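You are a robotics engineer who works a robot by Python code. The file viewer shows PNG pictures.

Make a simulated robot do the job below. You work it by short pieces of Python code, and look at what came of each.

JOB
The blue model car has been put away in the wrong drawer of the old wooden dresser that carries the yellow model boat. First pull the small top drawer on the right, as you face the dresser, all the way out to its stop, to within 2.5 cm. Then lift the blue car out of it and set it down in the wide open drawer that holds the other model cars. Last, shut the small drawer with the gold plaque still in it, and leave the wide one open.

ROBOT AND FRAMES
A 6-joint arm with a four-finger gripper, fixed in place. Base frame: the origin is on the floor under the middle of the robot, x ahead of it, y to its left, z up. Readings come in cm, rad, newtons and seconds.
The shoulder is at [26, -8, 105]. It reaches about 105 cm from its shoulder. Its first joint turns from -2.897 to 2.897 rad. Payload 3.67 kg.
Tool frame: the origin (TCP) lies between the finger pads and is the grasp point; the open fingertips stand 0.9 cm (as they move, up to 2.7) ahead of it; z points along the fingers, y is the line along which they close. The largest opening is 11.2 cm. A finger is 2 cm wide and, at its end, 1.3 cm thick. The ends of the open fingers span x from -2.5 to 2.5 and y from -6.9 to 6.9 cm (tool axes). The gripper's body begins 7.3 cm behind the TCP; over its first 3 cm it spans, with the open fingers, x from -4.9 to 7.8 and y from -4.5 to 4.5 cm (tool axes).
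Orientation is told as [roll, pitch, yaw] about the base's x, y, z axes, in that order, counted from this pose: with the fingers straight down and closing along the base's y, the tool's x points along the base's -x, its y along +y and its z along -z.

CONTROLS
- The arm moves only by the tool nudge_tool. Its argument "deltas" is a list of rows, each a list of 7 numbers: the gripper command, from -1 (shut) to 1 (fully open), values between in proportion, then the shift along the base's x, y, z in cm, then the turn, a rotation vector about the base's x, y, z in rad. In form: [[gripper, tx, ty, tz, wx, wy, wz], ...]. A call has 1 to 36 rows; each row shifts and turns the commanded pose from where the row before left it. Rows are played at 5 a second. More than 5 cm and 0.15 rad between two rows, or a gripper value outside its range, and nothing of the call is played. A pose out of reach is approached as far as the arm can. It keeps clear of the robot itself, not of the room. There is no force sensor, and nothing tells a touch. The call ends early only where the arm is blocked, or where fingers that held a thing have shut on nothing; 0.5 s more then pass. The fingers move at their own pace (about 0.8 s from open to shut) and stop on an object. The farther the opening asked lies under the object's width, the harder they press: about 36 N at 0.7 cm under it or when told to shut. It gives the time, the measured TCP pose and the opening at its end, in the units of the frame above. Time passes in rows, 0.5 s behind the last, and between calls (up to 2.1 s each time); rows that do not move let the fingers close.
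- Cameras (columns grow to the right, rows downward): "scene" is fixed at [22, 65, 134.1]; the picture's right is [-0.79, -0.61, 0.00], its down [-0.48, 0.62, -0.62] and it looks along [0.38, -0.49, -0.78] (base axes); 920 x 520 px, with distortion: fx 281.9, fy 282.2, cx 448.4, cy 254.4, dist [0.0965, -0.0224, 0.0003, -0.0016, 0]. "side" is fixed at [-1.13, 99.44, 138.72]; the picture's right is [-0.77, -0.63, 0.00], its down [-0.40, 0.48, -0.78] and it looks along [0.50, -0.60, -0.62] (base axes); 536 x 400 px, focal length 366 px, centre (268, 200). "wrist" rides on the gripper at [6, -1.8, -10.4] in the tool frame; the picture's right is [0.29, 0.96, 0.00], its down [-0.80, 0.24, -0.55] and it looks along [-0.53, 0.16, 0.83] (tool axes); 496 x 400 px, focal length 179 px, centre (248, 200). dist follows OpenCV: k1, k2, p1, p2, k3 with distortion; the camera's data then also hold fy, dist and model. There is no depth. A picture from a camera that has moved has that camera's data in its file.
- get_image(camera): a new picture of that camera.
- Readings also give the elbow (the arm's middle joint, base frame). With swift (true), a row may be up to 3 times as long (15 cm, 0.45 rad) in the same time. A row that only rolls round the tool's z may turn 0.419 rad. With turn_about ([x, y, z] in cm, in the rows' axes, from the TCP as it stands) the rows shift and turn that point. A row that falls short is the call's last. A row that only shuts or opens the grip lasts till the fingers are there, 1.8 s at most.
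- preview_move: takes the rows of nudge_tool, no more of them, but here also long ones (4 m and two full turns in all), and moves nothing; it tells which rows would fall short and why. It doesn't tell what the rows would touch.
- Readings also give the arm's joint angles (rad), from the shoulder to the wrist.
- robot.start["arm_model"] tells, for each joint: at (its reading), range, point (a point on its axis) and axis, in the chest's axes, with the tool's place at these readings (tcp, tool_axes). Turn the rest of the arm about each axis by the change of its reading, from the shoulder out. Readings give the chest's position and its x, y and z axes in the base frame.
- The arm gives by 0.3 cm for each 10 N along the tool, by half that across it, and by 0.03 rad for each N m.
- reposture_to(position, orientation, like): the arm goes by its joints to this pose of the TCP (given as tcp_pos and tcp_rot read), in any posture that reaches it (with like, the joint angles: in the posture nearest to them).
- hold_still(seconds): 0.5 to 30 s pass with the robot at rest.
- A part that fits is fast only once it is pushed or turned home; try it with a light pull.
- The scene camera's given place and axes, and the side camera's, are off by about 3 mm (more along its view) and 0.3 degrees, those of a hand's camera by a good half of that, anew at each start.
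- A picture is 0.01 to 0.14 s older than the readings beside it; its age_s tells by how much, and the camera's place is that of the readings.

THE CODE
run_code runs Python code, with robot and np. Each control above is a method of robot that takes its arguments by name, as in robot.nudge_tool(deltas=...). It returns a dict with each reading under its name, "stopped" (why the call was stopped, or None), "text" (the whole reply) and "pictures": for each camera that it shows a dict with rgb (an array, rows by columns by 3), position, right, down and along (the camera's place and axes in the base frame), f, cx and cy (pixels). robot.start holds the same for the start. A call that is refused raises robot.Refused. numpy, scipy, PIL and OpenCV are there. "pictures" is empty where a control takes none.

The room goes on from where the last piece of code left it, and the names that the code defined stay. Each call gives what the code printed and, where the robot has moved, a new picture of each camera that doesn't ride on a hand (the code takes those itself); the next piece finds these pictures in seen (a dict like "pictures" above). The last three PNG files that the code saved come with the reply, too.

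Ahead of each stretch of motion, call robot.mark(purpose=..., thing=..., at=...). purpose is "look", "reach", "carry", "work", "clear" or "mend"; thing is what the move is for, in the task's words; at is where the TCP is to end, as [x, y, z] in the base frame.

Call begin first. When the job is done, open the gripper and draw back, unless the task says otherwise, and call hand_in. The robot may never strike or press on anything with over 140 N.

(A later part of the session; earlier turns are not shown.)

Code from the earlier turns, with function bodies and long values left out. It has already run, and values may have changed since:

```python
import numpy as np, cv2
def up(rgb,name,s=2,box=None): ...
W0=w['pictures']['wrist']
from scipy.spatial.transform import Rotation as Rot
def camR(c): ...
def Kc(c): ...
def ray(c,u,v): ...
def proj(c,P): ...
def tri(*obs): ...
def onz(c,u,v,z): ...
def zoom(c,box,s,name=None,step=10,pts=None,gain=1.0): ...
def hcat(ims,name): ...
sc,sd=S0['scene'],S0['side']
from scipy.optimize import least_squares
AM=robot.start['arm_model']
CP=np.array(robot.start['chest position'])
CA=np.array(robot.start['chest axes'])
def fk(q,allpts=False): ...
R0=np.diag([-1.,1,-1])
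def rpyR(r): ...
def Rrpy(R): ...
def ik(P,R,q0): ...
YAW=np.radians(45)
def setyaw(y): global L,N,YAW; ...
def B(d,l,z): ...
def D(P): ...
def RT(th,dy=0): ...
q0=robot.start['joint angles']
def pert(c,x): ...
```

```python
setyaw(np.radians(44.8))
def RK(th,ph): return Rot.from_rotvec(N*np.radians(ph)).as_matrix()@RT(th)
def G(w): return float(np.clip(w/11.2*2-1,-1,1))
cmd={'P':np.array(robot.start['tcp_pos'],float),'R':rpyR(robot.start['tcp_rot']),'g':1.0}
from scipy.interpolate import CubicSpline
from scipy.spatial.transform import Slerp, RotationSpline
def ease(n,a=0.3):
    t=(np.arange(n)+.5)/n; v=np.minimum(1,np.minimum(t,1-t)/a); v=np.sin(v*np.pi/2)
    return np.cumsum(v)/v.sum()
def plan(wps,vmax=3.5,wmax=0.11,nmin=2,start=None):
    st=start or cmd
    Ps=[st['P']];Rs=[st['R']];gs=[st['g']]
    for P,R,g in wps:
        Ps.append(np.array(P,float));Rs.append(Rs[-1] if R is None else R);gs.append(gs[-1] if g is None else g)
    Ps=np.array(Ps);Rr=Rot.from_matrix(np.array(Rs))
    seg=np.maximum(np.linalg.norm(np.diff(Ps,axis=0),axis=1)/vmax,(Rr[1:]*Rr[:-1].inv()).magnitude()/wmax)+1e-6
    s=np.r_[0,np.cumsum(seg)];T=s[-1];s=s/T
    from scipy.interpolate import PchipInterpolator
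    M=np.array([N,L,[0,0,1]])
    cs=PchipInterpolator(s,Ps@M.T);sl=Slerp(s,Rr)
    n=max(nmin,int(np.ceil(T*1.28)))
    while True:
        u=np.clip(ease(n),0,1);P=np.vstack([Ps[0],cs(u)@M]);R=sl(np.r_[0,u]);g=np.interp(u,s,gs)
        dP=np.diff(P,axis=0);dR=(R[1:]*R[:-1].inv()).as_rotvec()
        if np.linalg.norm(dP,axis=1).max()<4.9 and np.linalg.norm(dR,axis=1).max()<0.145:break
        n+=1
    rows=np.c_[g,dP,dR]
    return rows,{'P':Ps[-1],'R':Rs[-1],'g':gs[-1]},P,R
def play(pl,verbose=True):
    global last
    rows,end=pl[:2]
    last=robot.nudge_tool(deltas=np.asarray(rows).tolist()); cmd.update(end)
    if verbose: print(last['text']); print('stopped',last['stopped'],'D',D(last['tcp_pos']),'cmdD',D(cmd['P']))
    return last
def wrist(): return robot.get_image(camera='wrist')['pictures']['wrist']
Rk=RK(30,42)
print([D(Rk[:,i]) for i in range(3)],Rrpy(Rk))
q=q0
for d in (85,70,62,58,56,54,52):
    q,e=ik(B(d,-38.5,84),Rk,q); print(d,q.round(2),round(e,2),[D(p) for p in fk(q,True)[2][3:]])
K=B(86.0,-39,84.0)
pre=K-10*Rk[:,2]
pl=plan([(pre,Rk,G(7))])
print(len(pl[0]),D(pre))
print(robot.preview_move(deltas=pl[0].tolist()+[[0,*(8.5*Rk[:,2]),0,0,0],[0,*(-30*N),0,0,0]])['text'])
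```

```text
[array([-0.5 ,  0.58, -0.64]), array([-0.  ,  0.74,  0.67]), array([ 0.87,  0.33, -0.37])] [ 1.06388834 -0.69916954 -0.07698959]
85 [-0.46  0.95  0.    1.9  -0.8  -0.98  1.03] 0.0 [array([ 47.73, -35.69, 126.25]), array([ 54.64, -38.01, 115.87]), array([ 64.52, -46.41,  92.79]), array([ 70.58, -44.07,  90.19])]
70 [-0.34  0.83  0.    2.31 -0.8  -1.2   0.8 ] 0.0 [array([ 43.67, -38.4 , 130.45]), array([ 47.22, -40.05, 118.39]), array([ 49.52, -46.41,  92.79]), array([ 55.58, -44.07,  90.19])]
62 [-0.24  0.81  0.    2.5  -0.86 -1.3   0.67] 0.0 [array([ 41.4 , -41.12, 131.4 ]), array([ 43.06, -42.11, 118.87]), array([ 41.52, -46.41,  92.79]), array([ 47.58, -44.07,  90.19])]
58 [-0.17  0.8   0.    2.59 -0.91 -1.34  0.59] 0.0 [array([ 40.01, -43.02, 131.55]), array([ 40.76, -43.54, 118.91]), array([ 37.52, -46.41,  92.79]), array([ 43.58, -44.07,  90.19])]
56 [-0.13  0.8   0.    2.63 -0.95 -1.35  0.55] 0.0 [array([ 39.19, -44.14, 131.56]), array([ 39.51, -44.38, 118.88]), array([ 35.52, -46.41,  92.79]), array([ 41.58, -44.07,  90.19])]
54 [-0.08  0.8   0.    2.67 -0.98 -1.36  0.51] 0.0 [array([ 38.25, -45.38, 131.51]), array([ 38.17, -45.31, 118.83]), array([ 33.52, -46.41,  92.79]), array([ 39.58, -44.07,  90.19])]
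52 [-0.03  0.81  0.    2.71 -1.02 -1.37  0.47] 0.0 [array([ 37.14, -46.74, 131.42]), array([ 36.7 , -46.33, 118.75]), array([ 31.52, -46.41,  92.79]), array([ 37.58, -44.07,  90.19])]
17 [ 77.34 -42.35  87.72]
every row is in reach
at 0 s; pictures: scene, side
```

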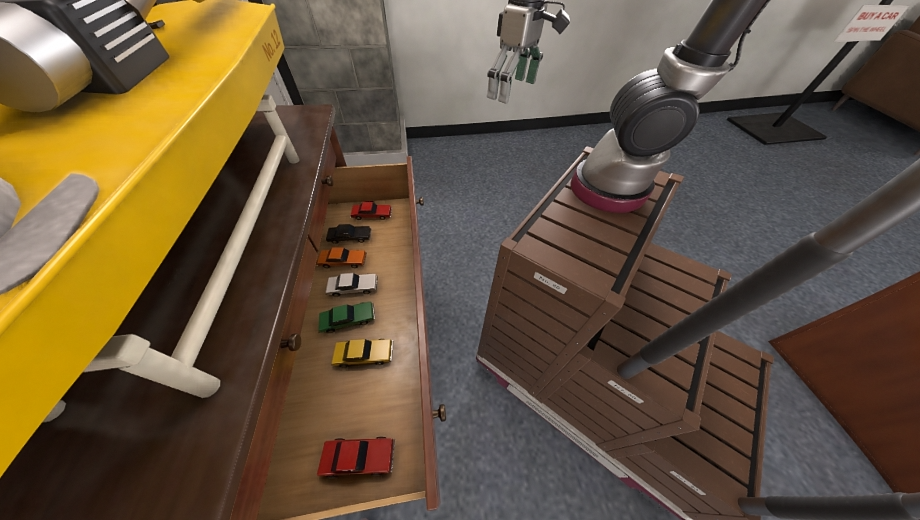

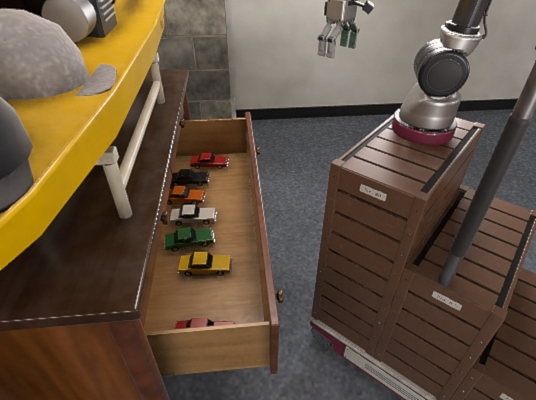

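```python
def limit(R):
    q=q0
    for d in np.arange(85,40,-1.):
        q,e=ik(B(d,-39,84.3),R,q)
        if q[3]>2.5656: return d,q.round(2)
for th,ph in ((30,0),(30,20),(30,42),(30,65),(35,30),(40,30),(45,0),(45,25),(30,-20)):
    R=RK(th,ph)
    pl=plan([(B(70,-39,84.3),R,G(7))])
    rows=pl[0].tolist()+[[0,*(-6*N),0,0,0]]
    n0=len(rows)
    rows+= [[0,*(-1.5*N),0,0,0]]*min(14,36-n0)
    print(th,ph,limit(R),n0,robot.preview_move(deltas=rows)['text'][:400])
```

```text
30 0 (np.float64(61.0), array([-0.5 ,  0.72,  0.  ,  2.58, -0.26, -1.2 , -0.05])) 16 would fall short: row 8, 18, 19, 20, 21, 22, 23, 24, 25, 26, 27, 28, 29, 30 (row 8: joint 3 at its end (1 is at the shoulder); short by 2.9 cm and 0.105 rad; no clear posture reaches the last pose from here; it does with the tool turned by [0.192, -0.07, 0.157] rad about the base axes)
30 20 (np.float64(61.0), array([-0.35,  0.73,  0.  ,  2.57, -0.59, -1.21,  0.3 ])) 16 would fall short: row 29, 30 (row 29: joint 3, 6 at its end (1 is at the shoulder); short by 1.3 cm and 0.0 rad; no clear posture reaches the last pose from here; it does with the tool turned by [-0.175, 0.175, 0.087] rad about the base axes)
30 42 (np.float64(58.0), array([-0.16,  0.79,  0.  ,  2.59, -0.93, -1.33,  0.6 ])) 16 every row is in reach
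30 65 (np.float64(55.0), array([ 0.02,  0.9 ,  0.  ,  2.57, -1.23, -1.46,  0.87])) 17 every row is in reach
35 30 (np.float64(59.0), array([-0.23,  0.71,  0.  ,  2.58, -0.83, -1.14,  0.49])) 16 every row is in reach
40 30 (np.float64(58.0), array([-0.2 ,  0.67,  0.  ,  2.58, -0.92, -1.04,  0.55])) 16 every row is in reach
45 0 (np.float64(58.0), array([-0.5 ,  0.56,  0.  ,  2.59, -0.28, -0.79, -0.  ])) 16 would fall short: row 23, 24, 25, 26, 27, 28, 29, 30 (row 23: joint 6 at its end (1 is at the shoulder); short by 1.6 cm and 0.017 rad; no clear posture reaches the last pose from here; it does with the tool turned by [-0.035, 0.227, 0.14] rad about the base axes)
45 25 (np.float64(57.0), array([-0.22,  0.61,  0.  ,  2.59, -0.93, -0.91,  0.53])) 16 every row is in reach
30 -20 (np.float64(60.0), array([-0.63,  0.76,  0.  ,  2.59,  0.04, -1.29, -0.39])) 18 would fall short: row 7, 8, 9, 10, 11, 12, 13, 14, 15, 16, 17, 18, 19, 20, 21, 22, 23, 24, 25, 26, 27, 28, 29, 30, 31, 32 (row 7: joint 3 at its end (1 is at the shoulder); short by 1.9 cm and 0.07 rad; no clear posture reaches the last pose from here; it does with the tool turned by [0.297, -0.035, 0.436] rad about the base axes)
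at 0 s; pictures: scene, side
```

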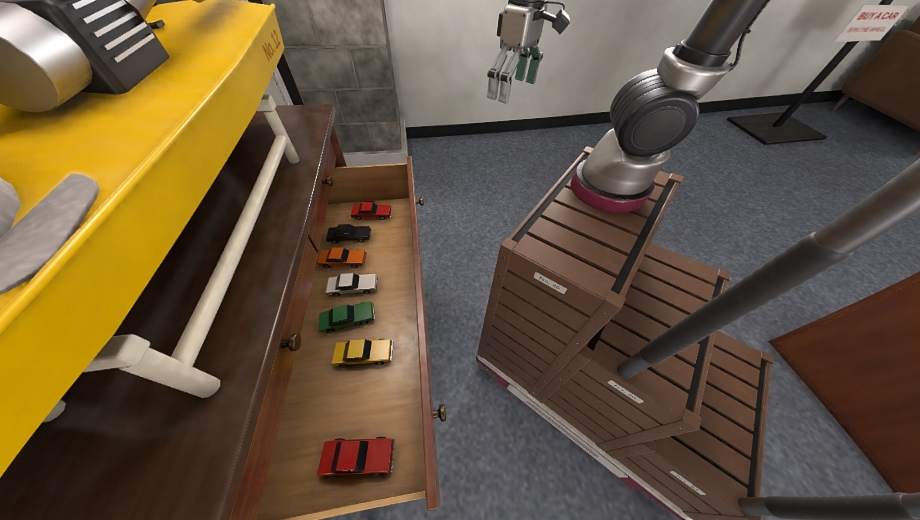

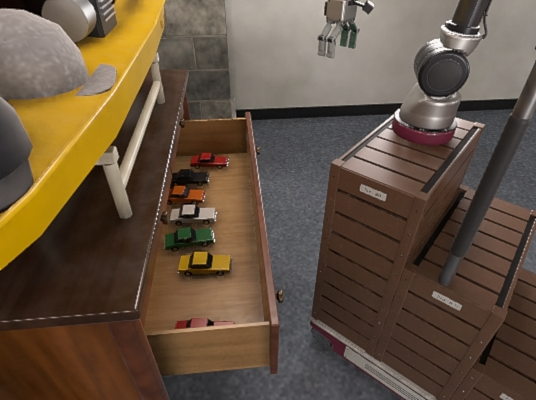

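```python
for th,ph in ((30,42),(35,55)):
    R=RK(th,ph)
    pl=plan([(B(75,-39,84.3),R,G(7))])
    rows=pl[0].tolist()
    n0=len(rows)
    r=robot.preview_move(deltas=rows+[[0,*(-4.9*N),0,0,0]]*7)
    print(th,ph,limit(R),n0,r['text'][:400], [k for k in r])
    for dd in (20,25,30,35):
        print(75-dd,robot.preview_move(deltas=rows+[[0,*(-dd*N),0,0,0]])['text'][:200])
for th,ph in ((30,90),(35,70),(35,90),(40,60),(40,75),(45,60)):
    print(th,ph,limit(RK(th,ph)))
```

```text
30 42 (np.float64(58.0), array([-0.16,  0.79,  0.  ,  2.59, -0.93, -1.33,  0.6 ])) 16 every row is in reach ['stopped', 'text', 'every row is in reach', 'pictures']
55 every row is in reach
50 every row is in reach
45 every row is in reach
40 every row is in reach
35 55 None 16 every row is in reach ['stopped', 'text', 'every row is in reach', 'pictures']
55 every row is in reach
50 every row is in reach
45 every row is in reach
40 every row is in reach
30 90 None
35 70 None
35 90 None
40 60 None
40 75 None
45 60 None
at 0 s; pictures: scene, side
```

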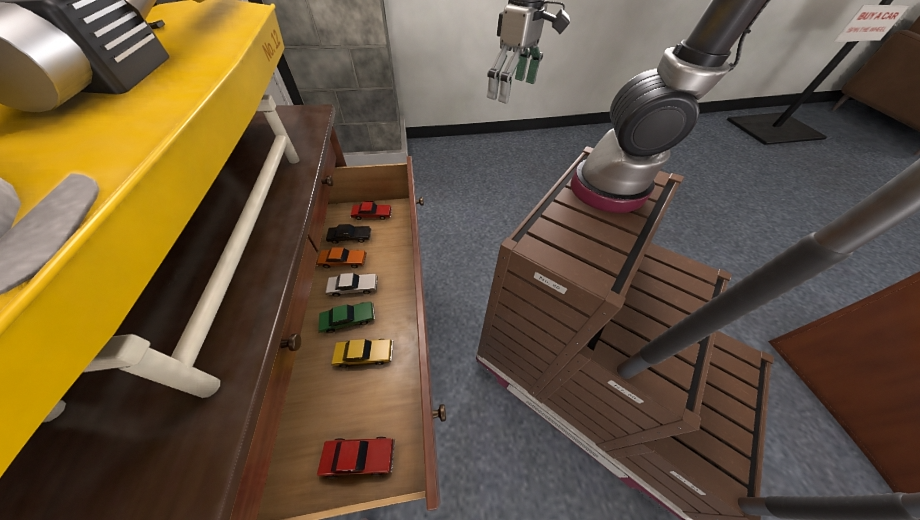

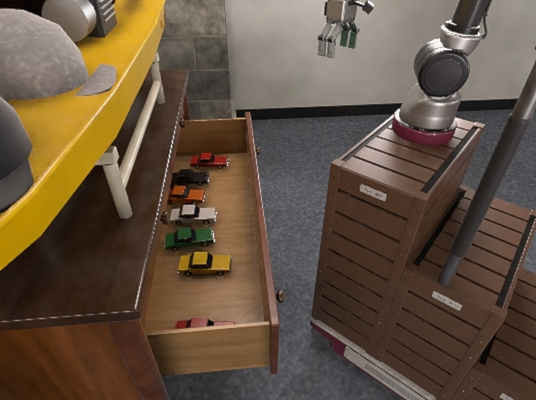

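```python
np.set_printoptions(suppress=True,linewidth=160)
def trace(pl,q=None,sub=3,pr=True):
    q=np.array(q0 if q is None else q,float);P,R=pl[2],pl[3];out=[q]
    for i in range(1,len(P)):
        sl=Slerp([0,1],R[i-1:i+1])
        for k in range(1,sub+1):
            q,e=ik(P[i-1]+(P[i]-P[i-1])*k/sub,sl(k/sub).as_matrix(),q)
        out.append(q)
        if pr: print(i,D(P[i]),q.round(2),round(e,2))
    return np.array(out)
pl=plan([(pre,Rk,G(7))]); Q=trace(pl)
q=Q[-1]
for d in (85,70,62,58,54,50):
    q,e=ik(B(d,-38.5,84),Rk,q); print(d,q.round(2),round(e,2),[D(p) for p in fk(q,True)[2][3:]])
```

```text
1 [ 38.29 -38.97 106.14] [-0.48 -0.21  0.    2.37  0.01  0.97  0.47] 0.0
2 [ 39.62 -39.08 105.51] [-0.47 -0.19  0.    2.36  0.04  0.92  0.44] 0.0
3 [ 41.68 -39.26 104.54] [-0.46 -0.15  0.    2.36  0.08  0.84  0.38] 0.0
4 [ 44.29 -39.49 103.31] [-0.45 -0.1   0.    2.34  0.15  0.74  0.29] 0.0
5 [ 47.21 -39.74 101.93] [-0.43 -0.04  0.    2.32  0.26  0.64  0.16] 0.0
6 [ 50.17 -40.   100.53] [-0.41  0.03  0.    2.29  0.42  0.55 -0.01] 0.0
7 [ 53.14 -40.25  99.13] [-0.38  0.1   0.    2.25  0.62  0.5  -0.24] 0.0
8 [ 56.11 -40.51  97.73] [-0.34  0.19  0.    2.19  0.85  0.47 -0.52] 0.0
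9 [ 59.07 -40.77  96.33] [-0.3   0.27  0.    2.14  1.1   0.48 -0.81] 0.0
10 [ 62.04 -41.02  94.93] [-0.26  0.36  0.    2.1   1.33  0.53 -1.08] 0.0
11 [ 65.   -41.28  93.54] [-0.23  0.45  0.    2.05  1.52  0.59 -1.31] 0.0
12 [ 67.97 -41.54  92.14] [-0.21  0.54  0.    2.    1.67  0.67 -1.49] 0.0
13 [ 70.89 -41.79  90.76] [-0.2   0.63  0.    1.94  1.77  0.75 -1.62] 0.0
14 [ 73.5  -42.01  89.53] [-0.19  0.72  0.    1.88  1.84  0.83 -1.71] 0.0
15 [ 75.56 -42.19  88.55] [-0.2   0.78  0.    1.82  1.89  0.89 -1.76] 0.0
16 [ 76.88 -42.31  87.93] [-0.2   0.83  0.    1.78  1.91  0.92 -1.79] 0.0
17 [ 77.34 -42.35  87.72] [-0.2   0.84  0.    1.77  1.92  0.94 -1.8 ] 0.0
85 [-0.32  0.98  0.    1.58  2.    0.85 -1.76] 0.0 [array([ 46.26, -40.58, 125.34]), array([ 55.22, -45.02, 117.55]), array([ 64.52, -46.41,  92.8 ]), array([ 70.58, -44.07,  90.19])]
70 [-0.16  0.86  0.    2.    2.04  1.05 -2.07] 0.0 [array([ 41.05, -44.17, 129.55]), array([ 46.87, -48.32, 119.07]), array([ 49.52, -46.41,  92.8 ]), array([ 55.58, -44.07,  90.19])]
62 [-0.04  0.84  0.    2.19  1.99  1.14 -2.22] 0.0 [array([ 38.  , -46.97, 130.39]), array([ 42.01, -50.62, 118.93]), array([ 41.52, -46.41,  92.8 ]), array([ 47.58, -44.07,  90.19])]
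58 [ 0.03  0.83  0.    2.26  1.94  1.17 -2.29] 0.0 [array([ 36.23, -48.71, 130.46]), array([ 39.34, -51.99, 118.62]), array([ 37.52, -46.41,  92.8 ]), array([ 43.58, -44.07,  90.19])]
54 [ 0.11  0.84  0.    2.33  1.89  1.2  -2.37] 0.0 [array([ 34.16, -50.67, 130.29]), array([ 36.43, -53.5 , 118.14]), array([ 33.52, -46.41,  92.8 ]), array([ 39.58, -44.07,  90.19])]
50 [ 0.21  0.85  0.    2.39  1.82  1.21 -2.44] 0.0 [array([ 31.67, -52.82, 129.91]), array([ 33.18, -55.12, 117.53]), array([ 29.52, -46.41,  92.8 ]), array([ 35.58, -44.07,  90.19])]
at 0 s; pictures: none, as the robot has not moved
```

```python
K=B(86.0,-39.5,83.5)
pre=K-9.5*Rk[:,2]+0.8*Rk[:,0]
robot.mark(purpose='reach',thing='knob of the small top drawer on the right',at=(K-1.6*Rk[:,2]+0.8*Rk[:,0]).round(1).tolist())
pl=plan([(pre,Rk,G(6.5))]); play(pl)
W1=wrist()
up(W1['rgb'],'w.png',2.5)
print(proj(W1,K))
```

```text
t: 4.6
tcp_pos: [84.53, 24.67, 86.73]
tcp_rot: [1.062, -0.699, -0.075]
width: 6.54
joint angles: [-0.202, 0.857, 0.0, 1.772, 1.937, 0.942, -1.822]
elbow: [60.06, -0.93, 129.97]
joints allow a turn about the tool's z of: [4.712, -1.047]
chest position: [26.18, 0.01, 104.81]
chest axes: [[1.0, 0.0, -0.0017], [0.0, 1.0, -0.0001], [0.0017, 0.0001, 1.0]]
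stopped None D [ 77.36 -42.06  86.73] cmdD [ 77.37 -42.21  86.52]
[[243.53515056 153.29226705]]
at 5 s; pictures: scene, side, w.png
```

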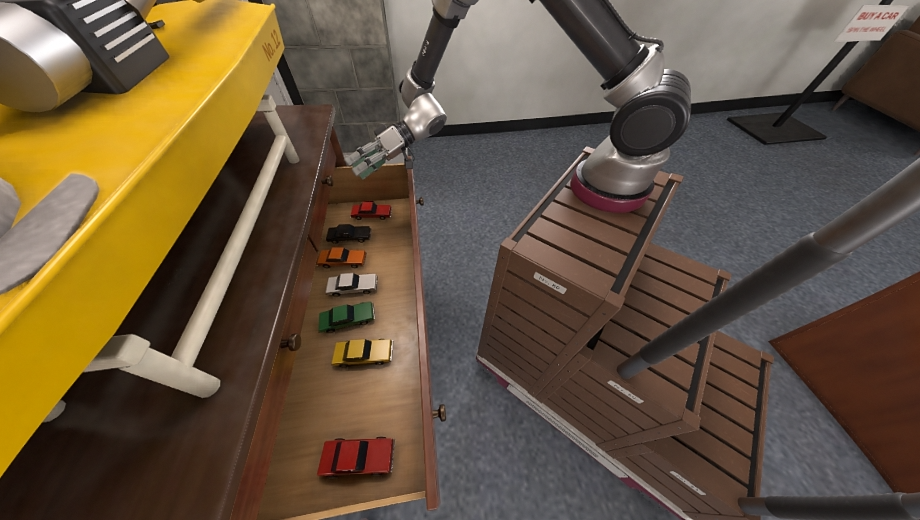

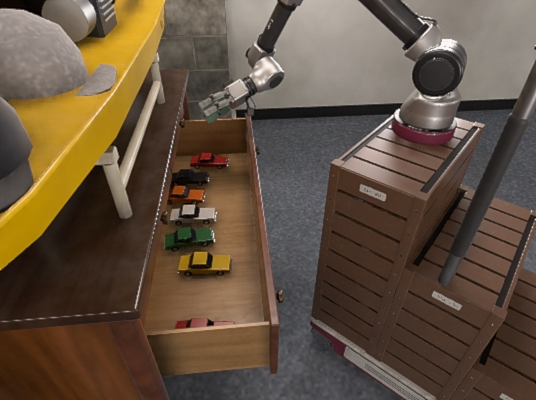

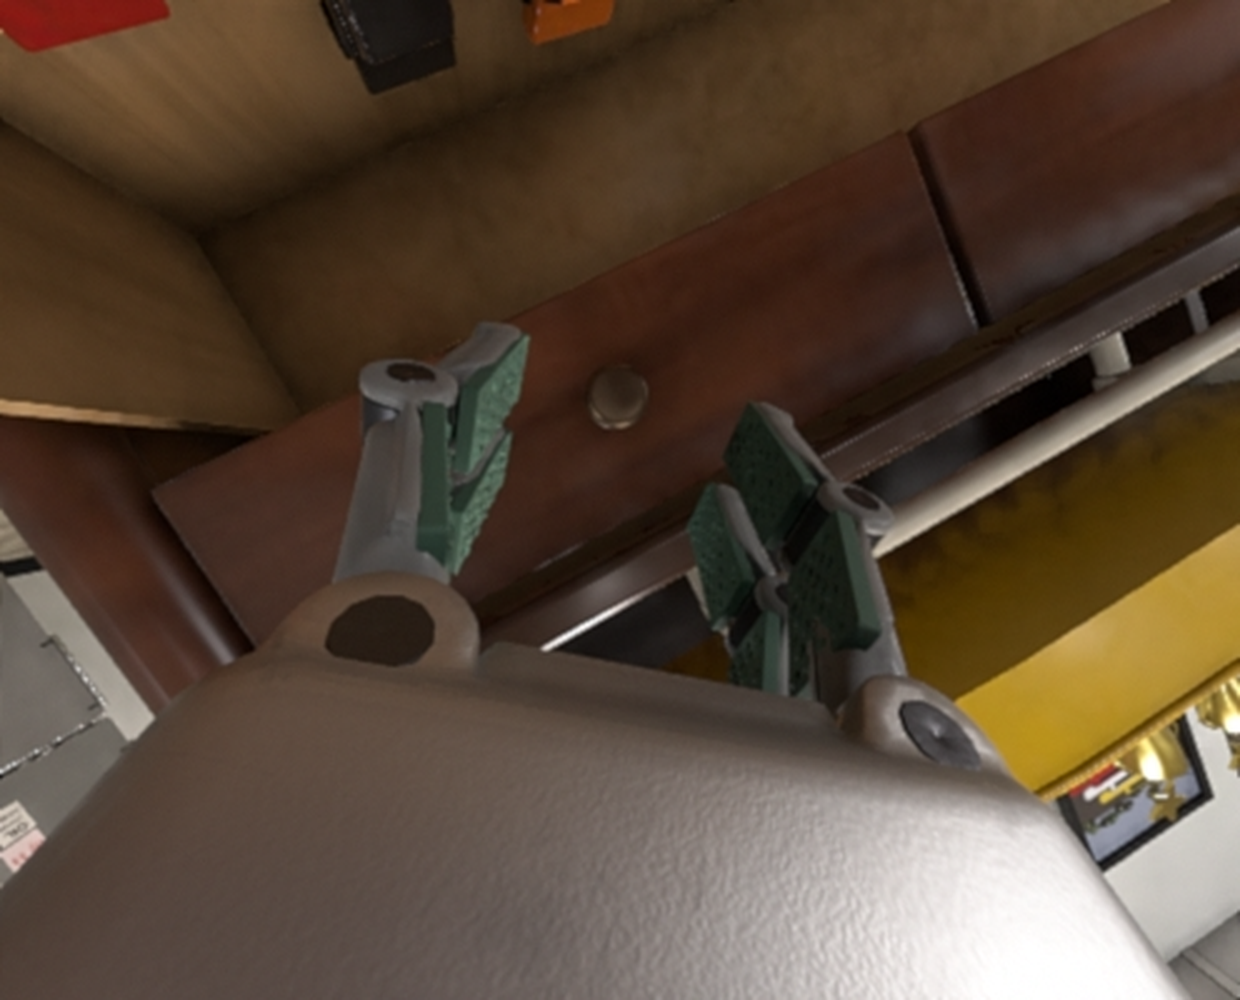

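```python
S1=dict(seen); T1=(np.array(last['tcp_pos']),rpyR(last['tcp_rot']))
def tips(T,w,zt):
    return np.array([T[0]+T[1]@np.array([x,s*w/2,zt]) for s in(-1,1) for x in(-2.5,-.5,.5,2.5)])
tp=tips(T1,6.54,2.35)
zoom(W1,(170,110,340,250),8,'a.png',gain=1.7,pts=tp)
hcat([zoom(S1['scene'],(315,130,395,195),11,gain=1.3,step=5,pts=tp),zoom(S1['side'],(172,75,242,140),11,gain=1.3,step=5,pts=tp)],'b.png')
P,e=tri((sc,329.3,180.3),(sd,182,122.5),(W1,247,158.7));print(D(P),e)
P,e=tri((sc,329.3,180.3),(W1,247,158.7));print(D(P),e)
P,e=tri((sd,182,122.5),(W1,247,158.7));print(D(P),e)
print(D(W1['position']),D(W1['along']))
zoom(W1,(330,20,496,180),7,'c.png',gain=1.7)
```

```text
[ 86.51 -39.29  84.14] [0.5, 0.45, 0.06]
[ 86.21 -39.25  84.  ] [0.24, 0.24]
[ 86.8  -39.34  84.3 ] [0.16, 0.16]
[ 65.4  -43.41  85.56] [0.99 0.09 0.14]
at 5 s; pictures: a.png, b.png, c.png
```

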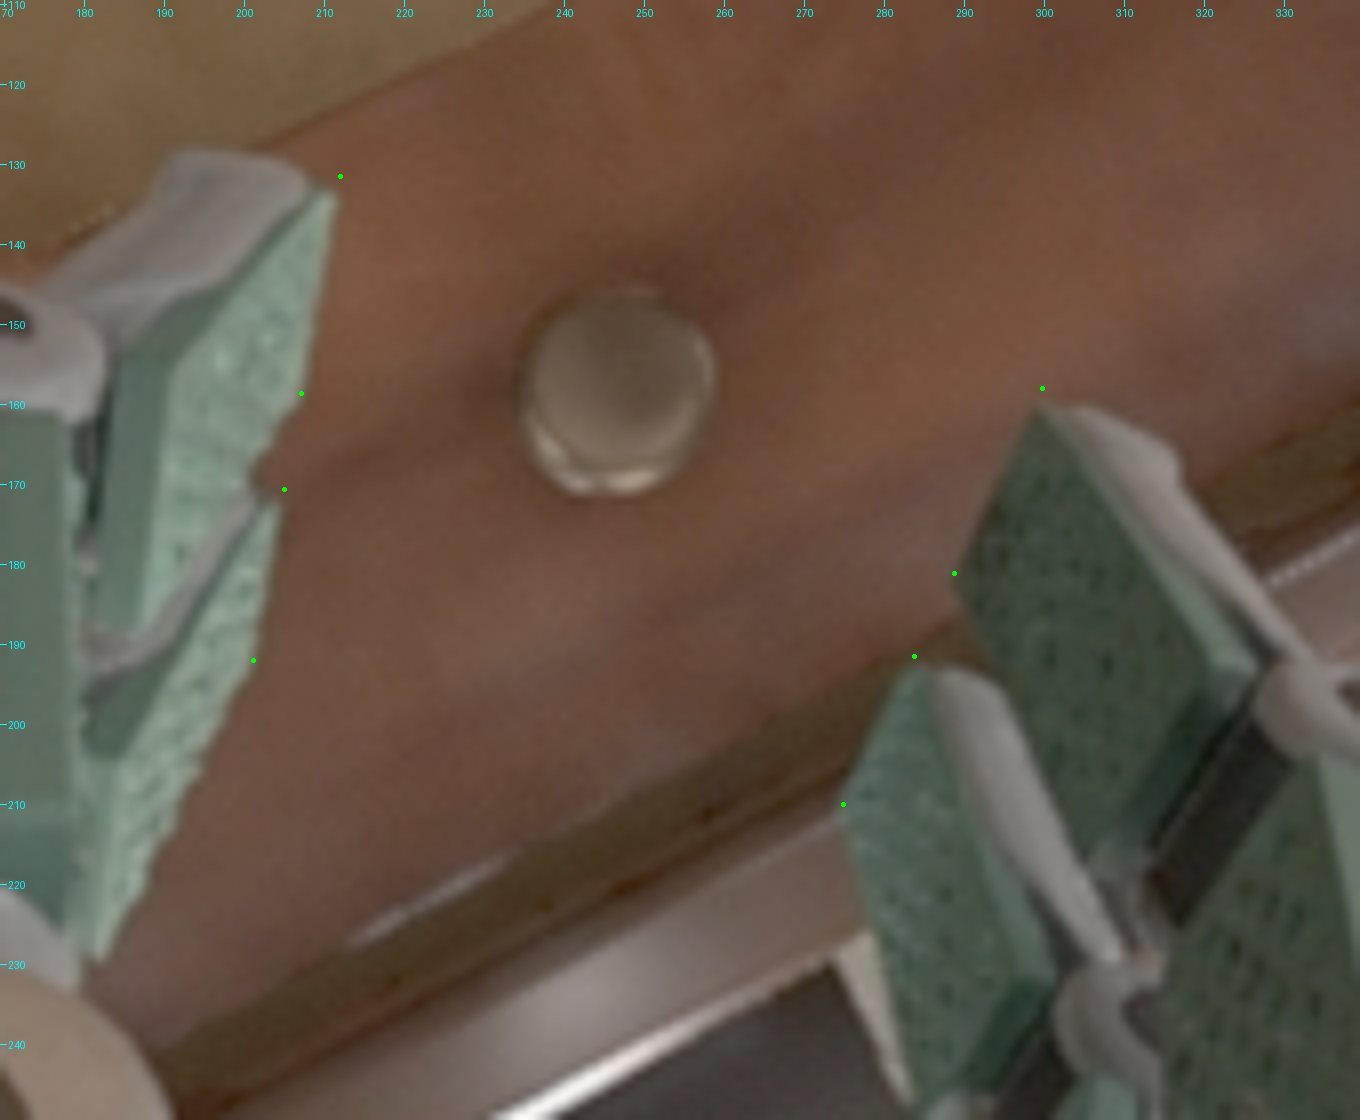

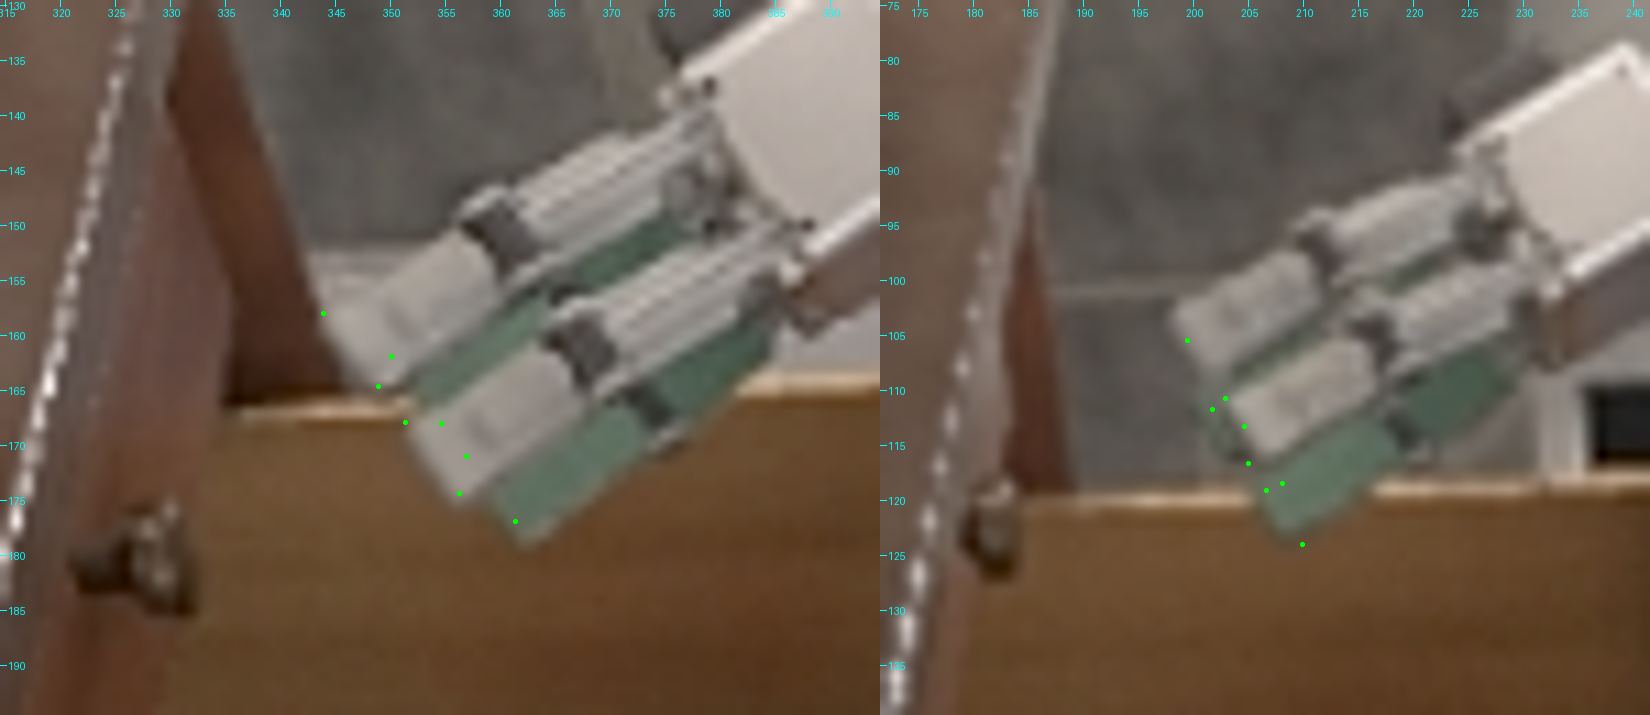

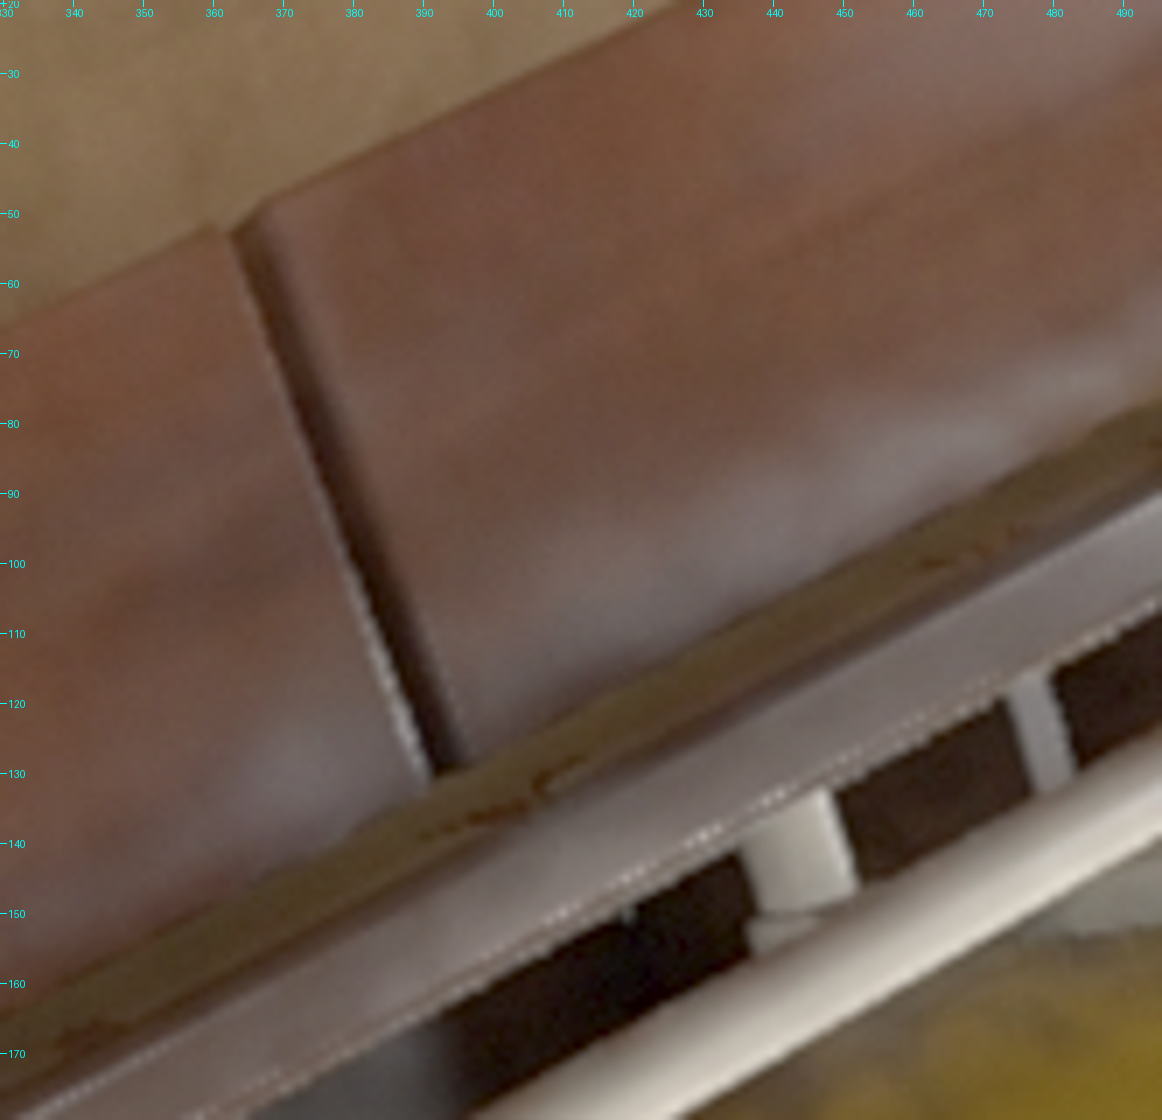

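```python
def ond(c,u,v,d):
    o,r=ray(c,u,v); return o+r*(d-o@N)/(r@N)
def onl(c,u,v,l):
    o,r=ray(c,u,v); return o+r*(l-o@L)/(r@L)
def lineyaw(c,a,b):
    n=np.cross(ray(c,*a)[1],ray(c,*b)[1]); v=np.cross(n,[0,0,1]); return np.degrees(np.arctan2(v[1],v[0]))%90
print(lineyaw(W1,(61,196),(360,51.5)),lineyaw(W1,(333,179),(494,106.5)),lineyaw(W1,(80,93),(280,3)))
print(lineyaw(sc,(316,177),(271.5,335)),lineyaw(sd,(175,127),(157,213)),lineyaw(sc,(411,155.5),(438,505)),lineyaw(sd,(250,111.3),(278,324)),lineyaw(W0,(226,233),(495,126)))
P,e=tri((W1,366.5,49),(W0,400.5,259),(sc,317.5,251));print(D(P),e)
for d in (88.2,88.6):
    print(D(ond(W1,61,196,d)),D(ond(W1,360,51.5,d)),D(ond(W1,391,131,d)),D(ond(W1,366.5,49,d)))
print('stem base',D(onl(sc,321.8,180.8,-39.3)),'head back',D(onl(sc,327.3,180.4,-39.3)),'front',D(onl(sc,331.3,180.2,-39.3)))
print('L knob',D(onz(sc,294.2,342,84.1)),D(onz(sc,297.3,341.7,84.1)),D(onz(sc,281,343.5,84.1)))
print('wide knob',D(onz(sc,442,412.3,68)),D(onz(sc,445.2,412.3,68)),D(onz(sc,438.5,412.3,68)),D(onz(sc,432.3,413,68)))
```

```text
45.03846183857847 64.05763646505142 45.95267347806062
44.37269179141198 45.16869077657075 44.95740429716343 44.84153601476586 44.38406890153708
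[ 88.87 -17.33  80.44] [2.15, 3.33, 1.54]
[ 88.2  -59.68  78.43] [ 88.2  -19.02  78.38] [ 88.2  -18.81  89.75] [ 88.2  -18.    78.45]
[ 88.6  -59.97  78.3 ] [ 88.6  -18.59  78.25] [ 88.6  -18.38  89.82] [ 88.6  -17.55  78.32]
stem base [ 88.23 -39.3   83.65] head back [ 86.77 -39.3   83.68] front [ 85.71 -39.3   83.67]
L knob [85.96  7.56 84.1 ] [85.45  7.58 84.1 ] [88.11  7.5  84.1 ]
wide knob [61.27 19.17 68.  ] [60.62 19.25 68.  ] [61.97 19.08 68.  ] [63.23 19.04 68.  ]
at 5 s; pictures: none, as the robot has not moved
```

```python
K=B(86.35,-39.3,84.1)
setyaw(np.radians(44.9))
grasp=K-1.55*Rk[:,2]+1.0*Rk[:,0]-B(0,0.1,0.15)
robot.mark(purpose='reach',thing='knob of the small top drawer on the right',at=grasp.round(1).tolist())
play(plan([(grasp,Rk,G(4.8))],vmax=1.6))
W2=wrist(); sc2=robot.get_image(camera='scene')['pictures']['scene']
zoom(W2,(150,100,350,280),6,'a.png',gain=1.7,pts=[K])
zoom(sc2,(305,145,385,210),12,'b.png',gain=1.4,step=5,pts=[K])
```

```text
t: 6.4
tcp_pos: [87.47, 31.74, 84.13]
tcp_rot: [1.058, -0.698, -0.071]
width: 4.76
joint angles: [-0.309, 0.965, 0.0, 1.592, 1.988, 0.859, -1.763]
elbow: [61.6, 3.15, 125.87]
joints allow a turn about the tool's z of: [4.712, -1.222]
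chest position: [26.19, 0.03, 104.81]
chest axes: [[1.0, -0.0001, -0.0018], [0.0001, 1.0, -0.0003], [0.0018, 0.0003, 1.0]]
stopped None D [ 84.36 -39.26  84.13] cmdD [ 84.44 -39.49  83.88]
at 6 s; pictures: scene, side, a.png, b.png
```

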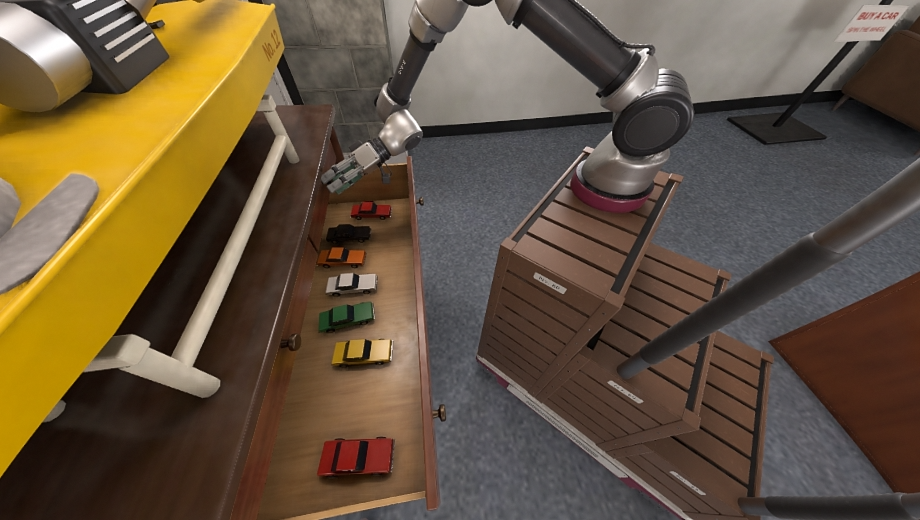

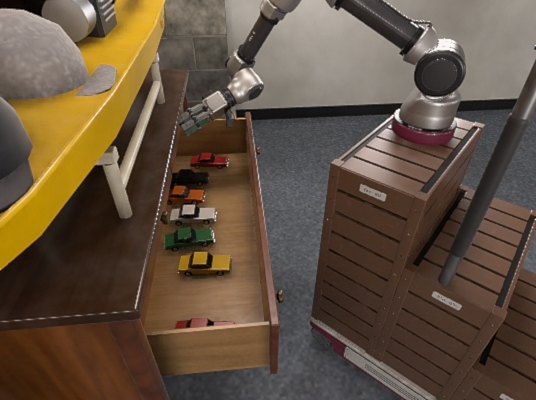

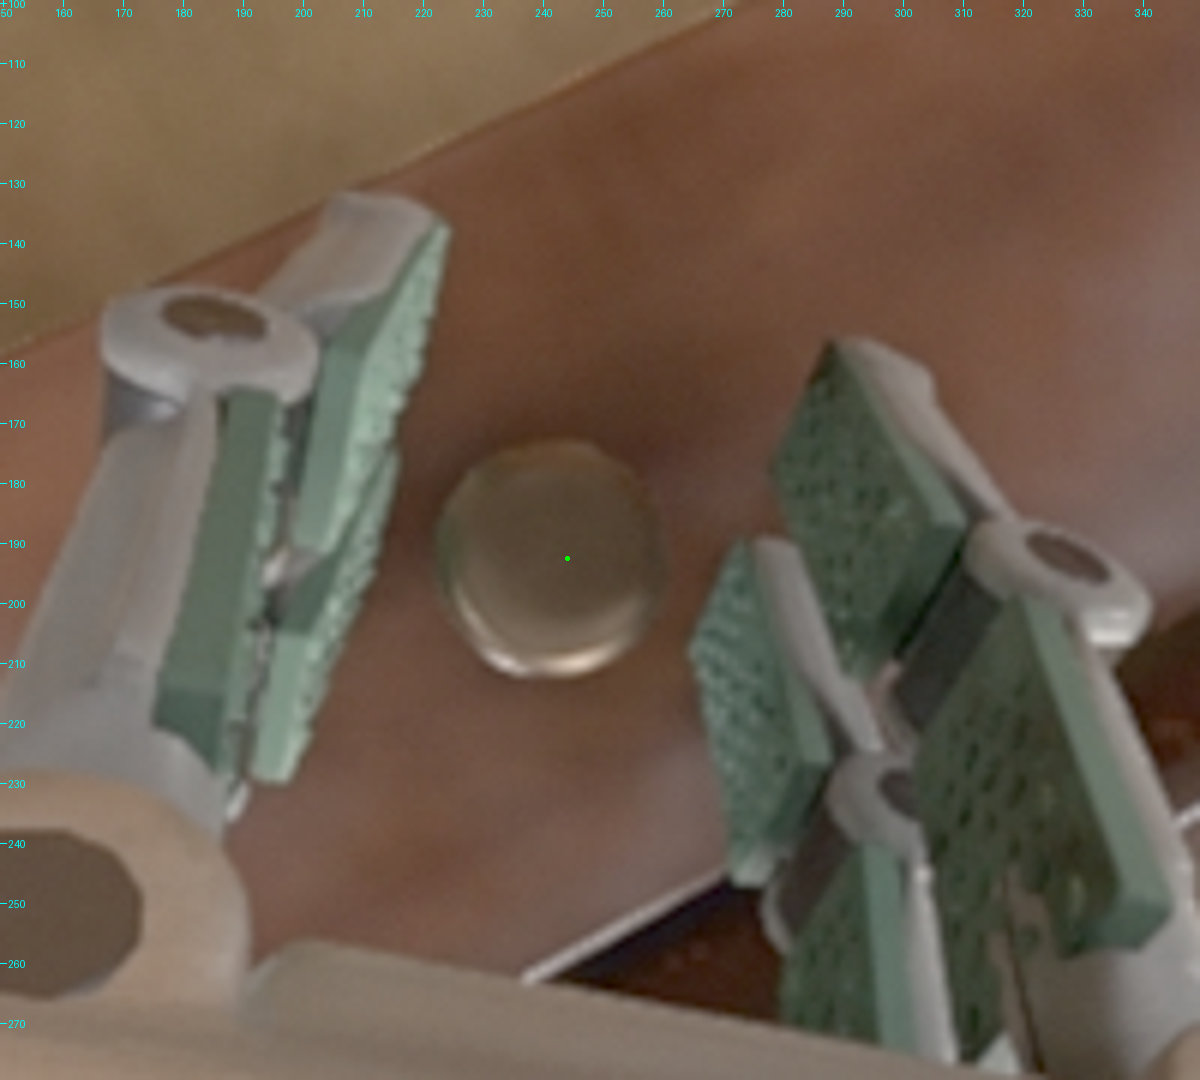

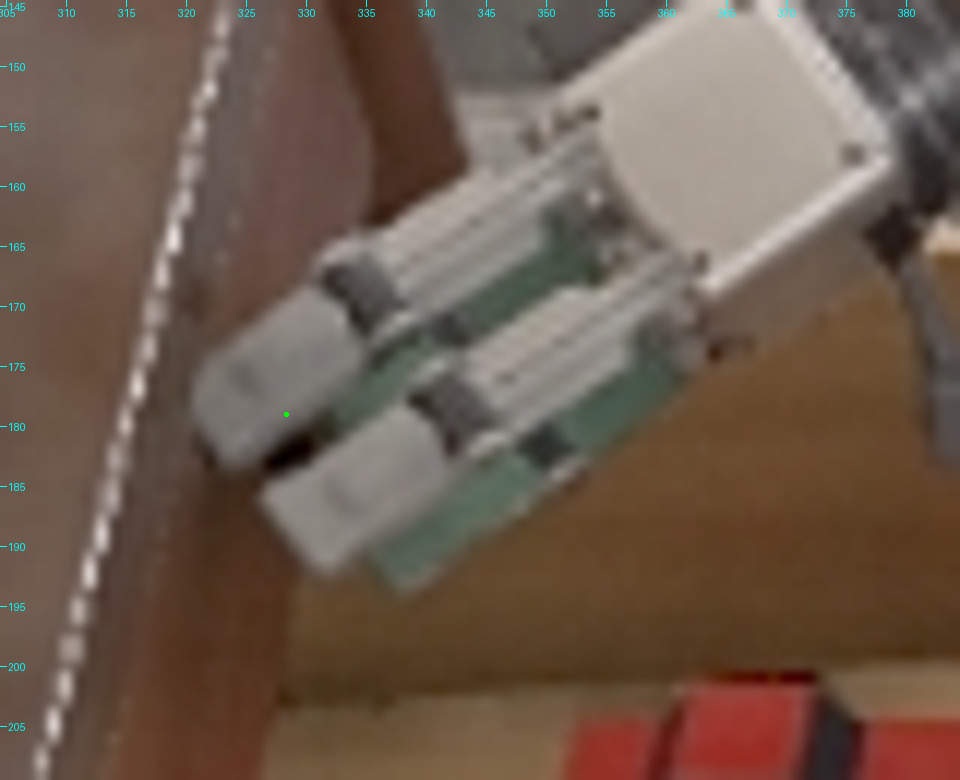

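```python
dP=-0.18*Rk[:,1]+0.08*N
rows=[[G(3.6),*dP,0,0,0],[-1,0,0,0,0,0,0]]
play((rows,{'P':cmd['P']+dP,'g':-1.0}))
P_grip=np.array(last['tcp_pos']); C_grip=cmd['P'].copy()
W3=wrist()
if 2.3<last['width']<3.4:
    robot.mark(purpose='work',thing='small top drawer on the right: pull it out to its stop',at=(cmd['P']-16*N).round(1).tolist())
    play(plan([(cmd['P']-16*N,None,None)],vmax=1.3))
W4=wrist()
hcat([zoom(W3,(170,110,330,270),5,gain=1.7),zoom(W4,(170,110,330,270),5,gain=1.7)],'a.png')
sc3=robot.get_image(camera='scene')['pictures']['scene'];sd3=robot.get_image(camera='side')['pictures']['side']
hcat([zoom(sc3,(290,110,450,270),6,gain=1.4),zoom(sd3,(150,60,280,200),6,gain=1.4)],'b.png')
```

```text
t: 7.5
tcp_pos: [87.62, 31.74, 84.02]
tcp_rot: [1.061, -0.702, -0.072]
width: 2.92
joint angles: [-0.309, 0.97, 0.0, 1.587, 1.99, 0.864, -1.768]
elbow: [61.49, 3.26, 125.59]
joints allow a turn about the tool's z of: [4.712, -1.222]
chest position: [26.19, 0.04, 104.81]
chest axes: [[1.0, 0.0, -0.0018], [0.0, 1.0, -0.0004], [0.0018, 0.0004, 1.0]]
stopped None D [ 84.47 -39.37  84.02] cmdD [ 84.52 -39.62  83.76]
t: 11.1
tcp_pos: [76.37, 20.47, 83.93]
tcp_rot: [1.061, -0.702, -0.072]
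width: 2.96
joint angles: [-0.131, 0.852, 0.0, 2.03, 2.011, 1.066, -2.089]
elbow: [60.6, -3.51, 129.82]
joints allow a turn about the tool's z of: [5.061, -0.873]
chest position: [26.19, -0.0, 104.81]
chest axes: [[1.0, 0.0, -0.0018], [0.0, 1.0, -0.0001], [0.0018, 0.0001, 1.0]]
stopped None D [ 68.55 -39.41  83.93] cmdD [ 68.52 -39.62  83.76]
at 11 s; pictures: scene, side, a.png, b.png
```

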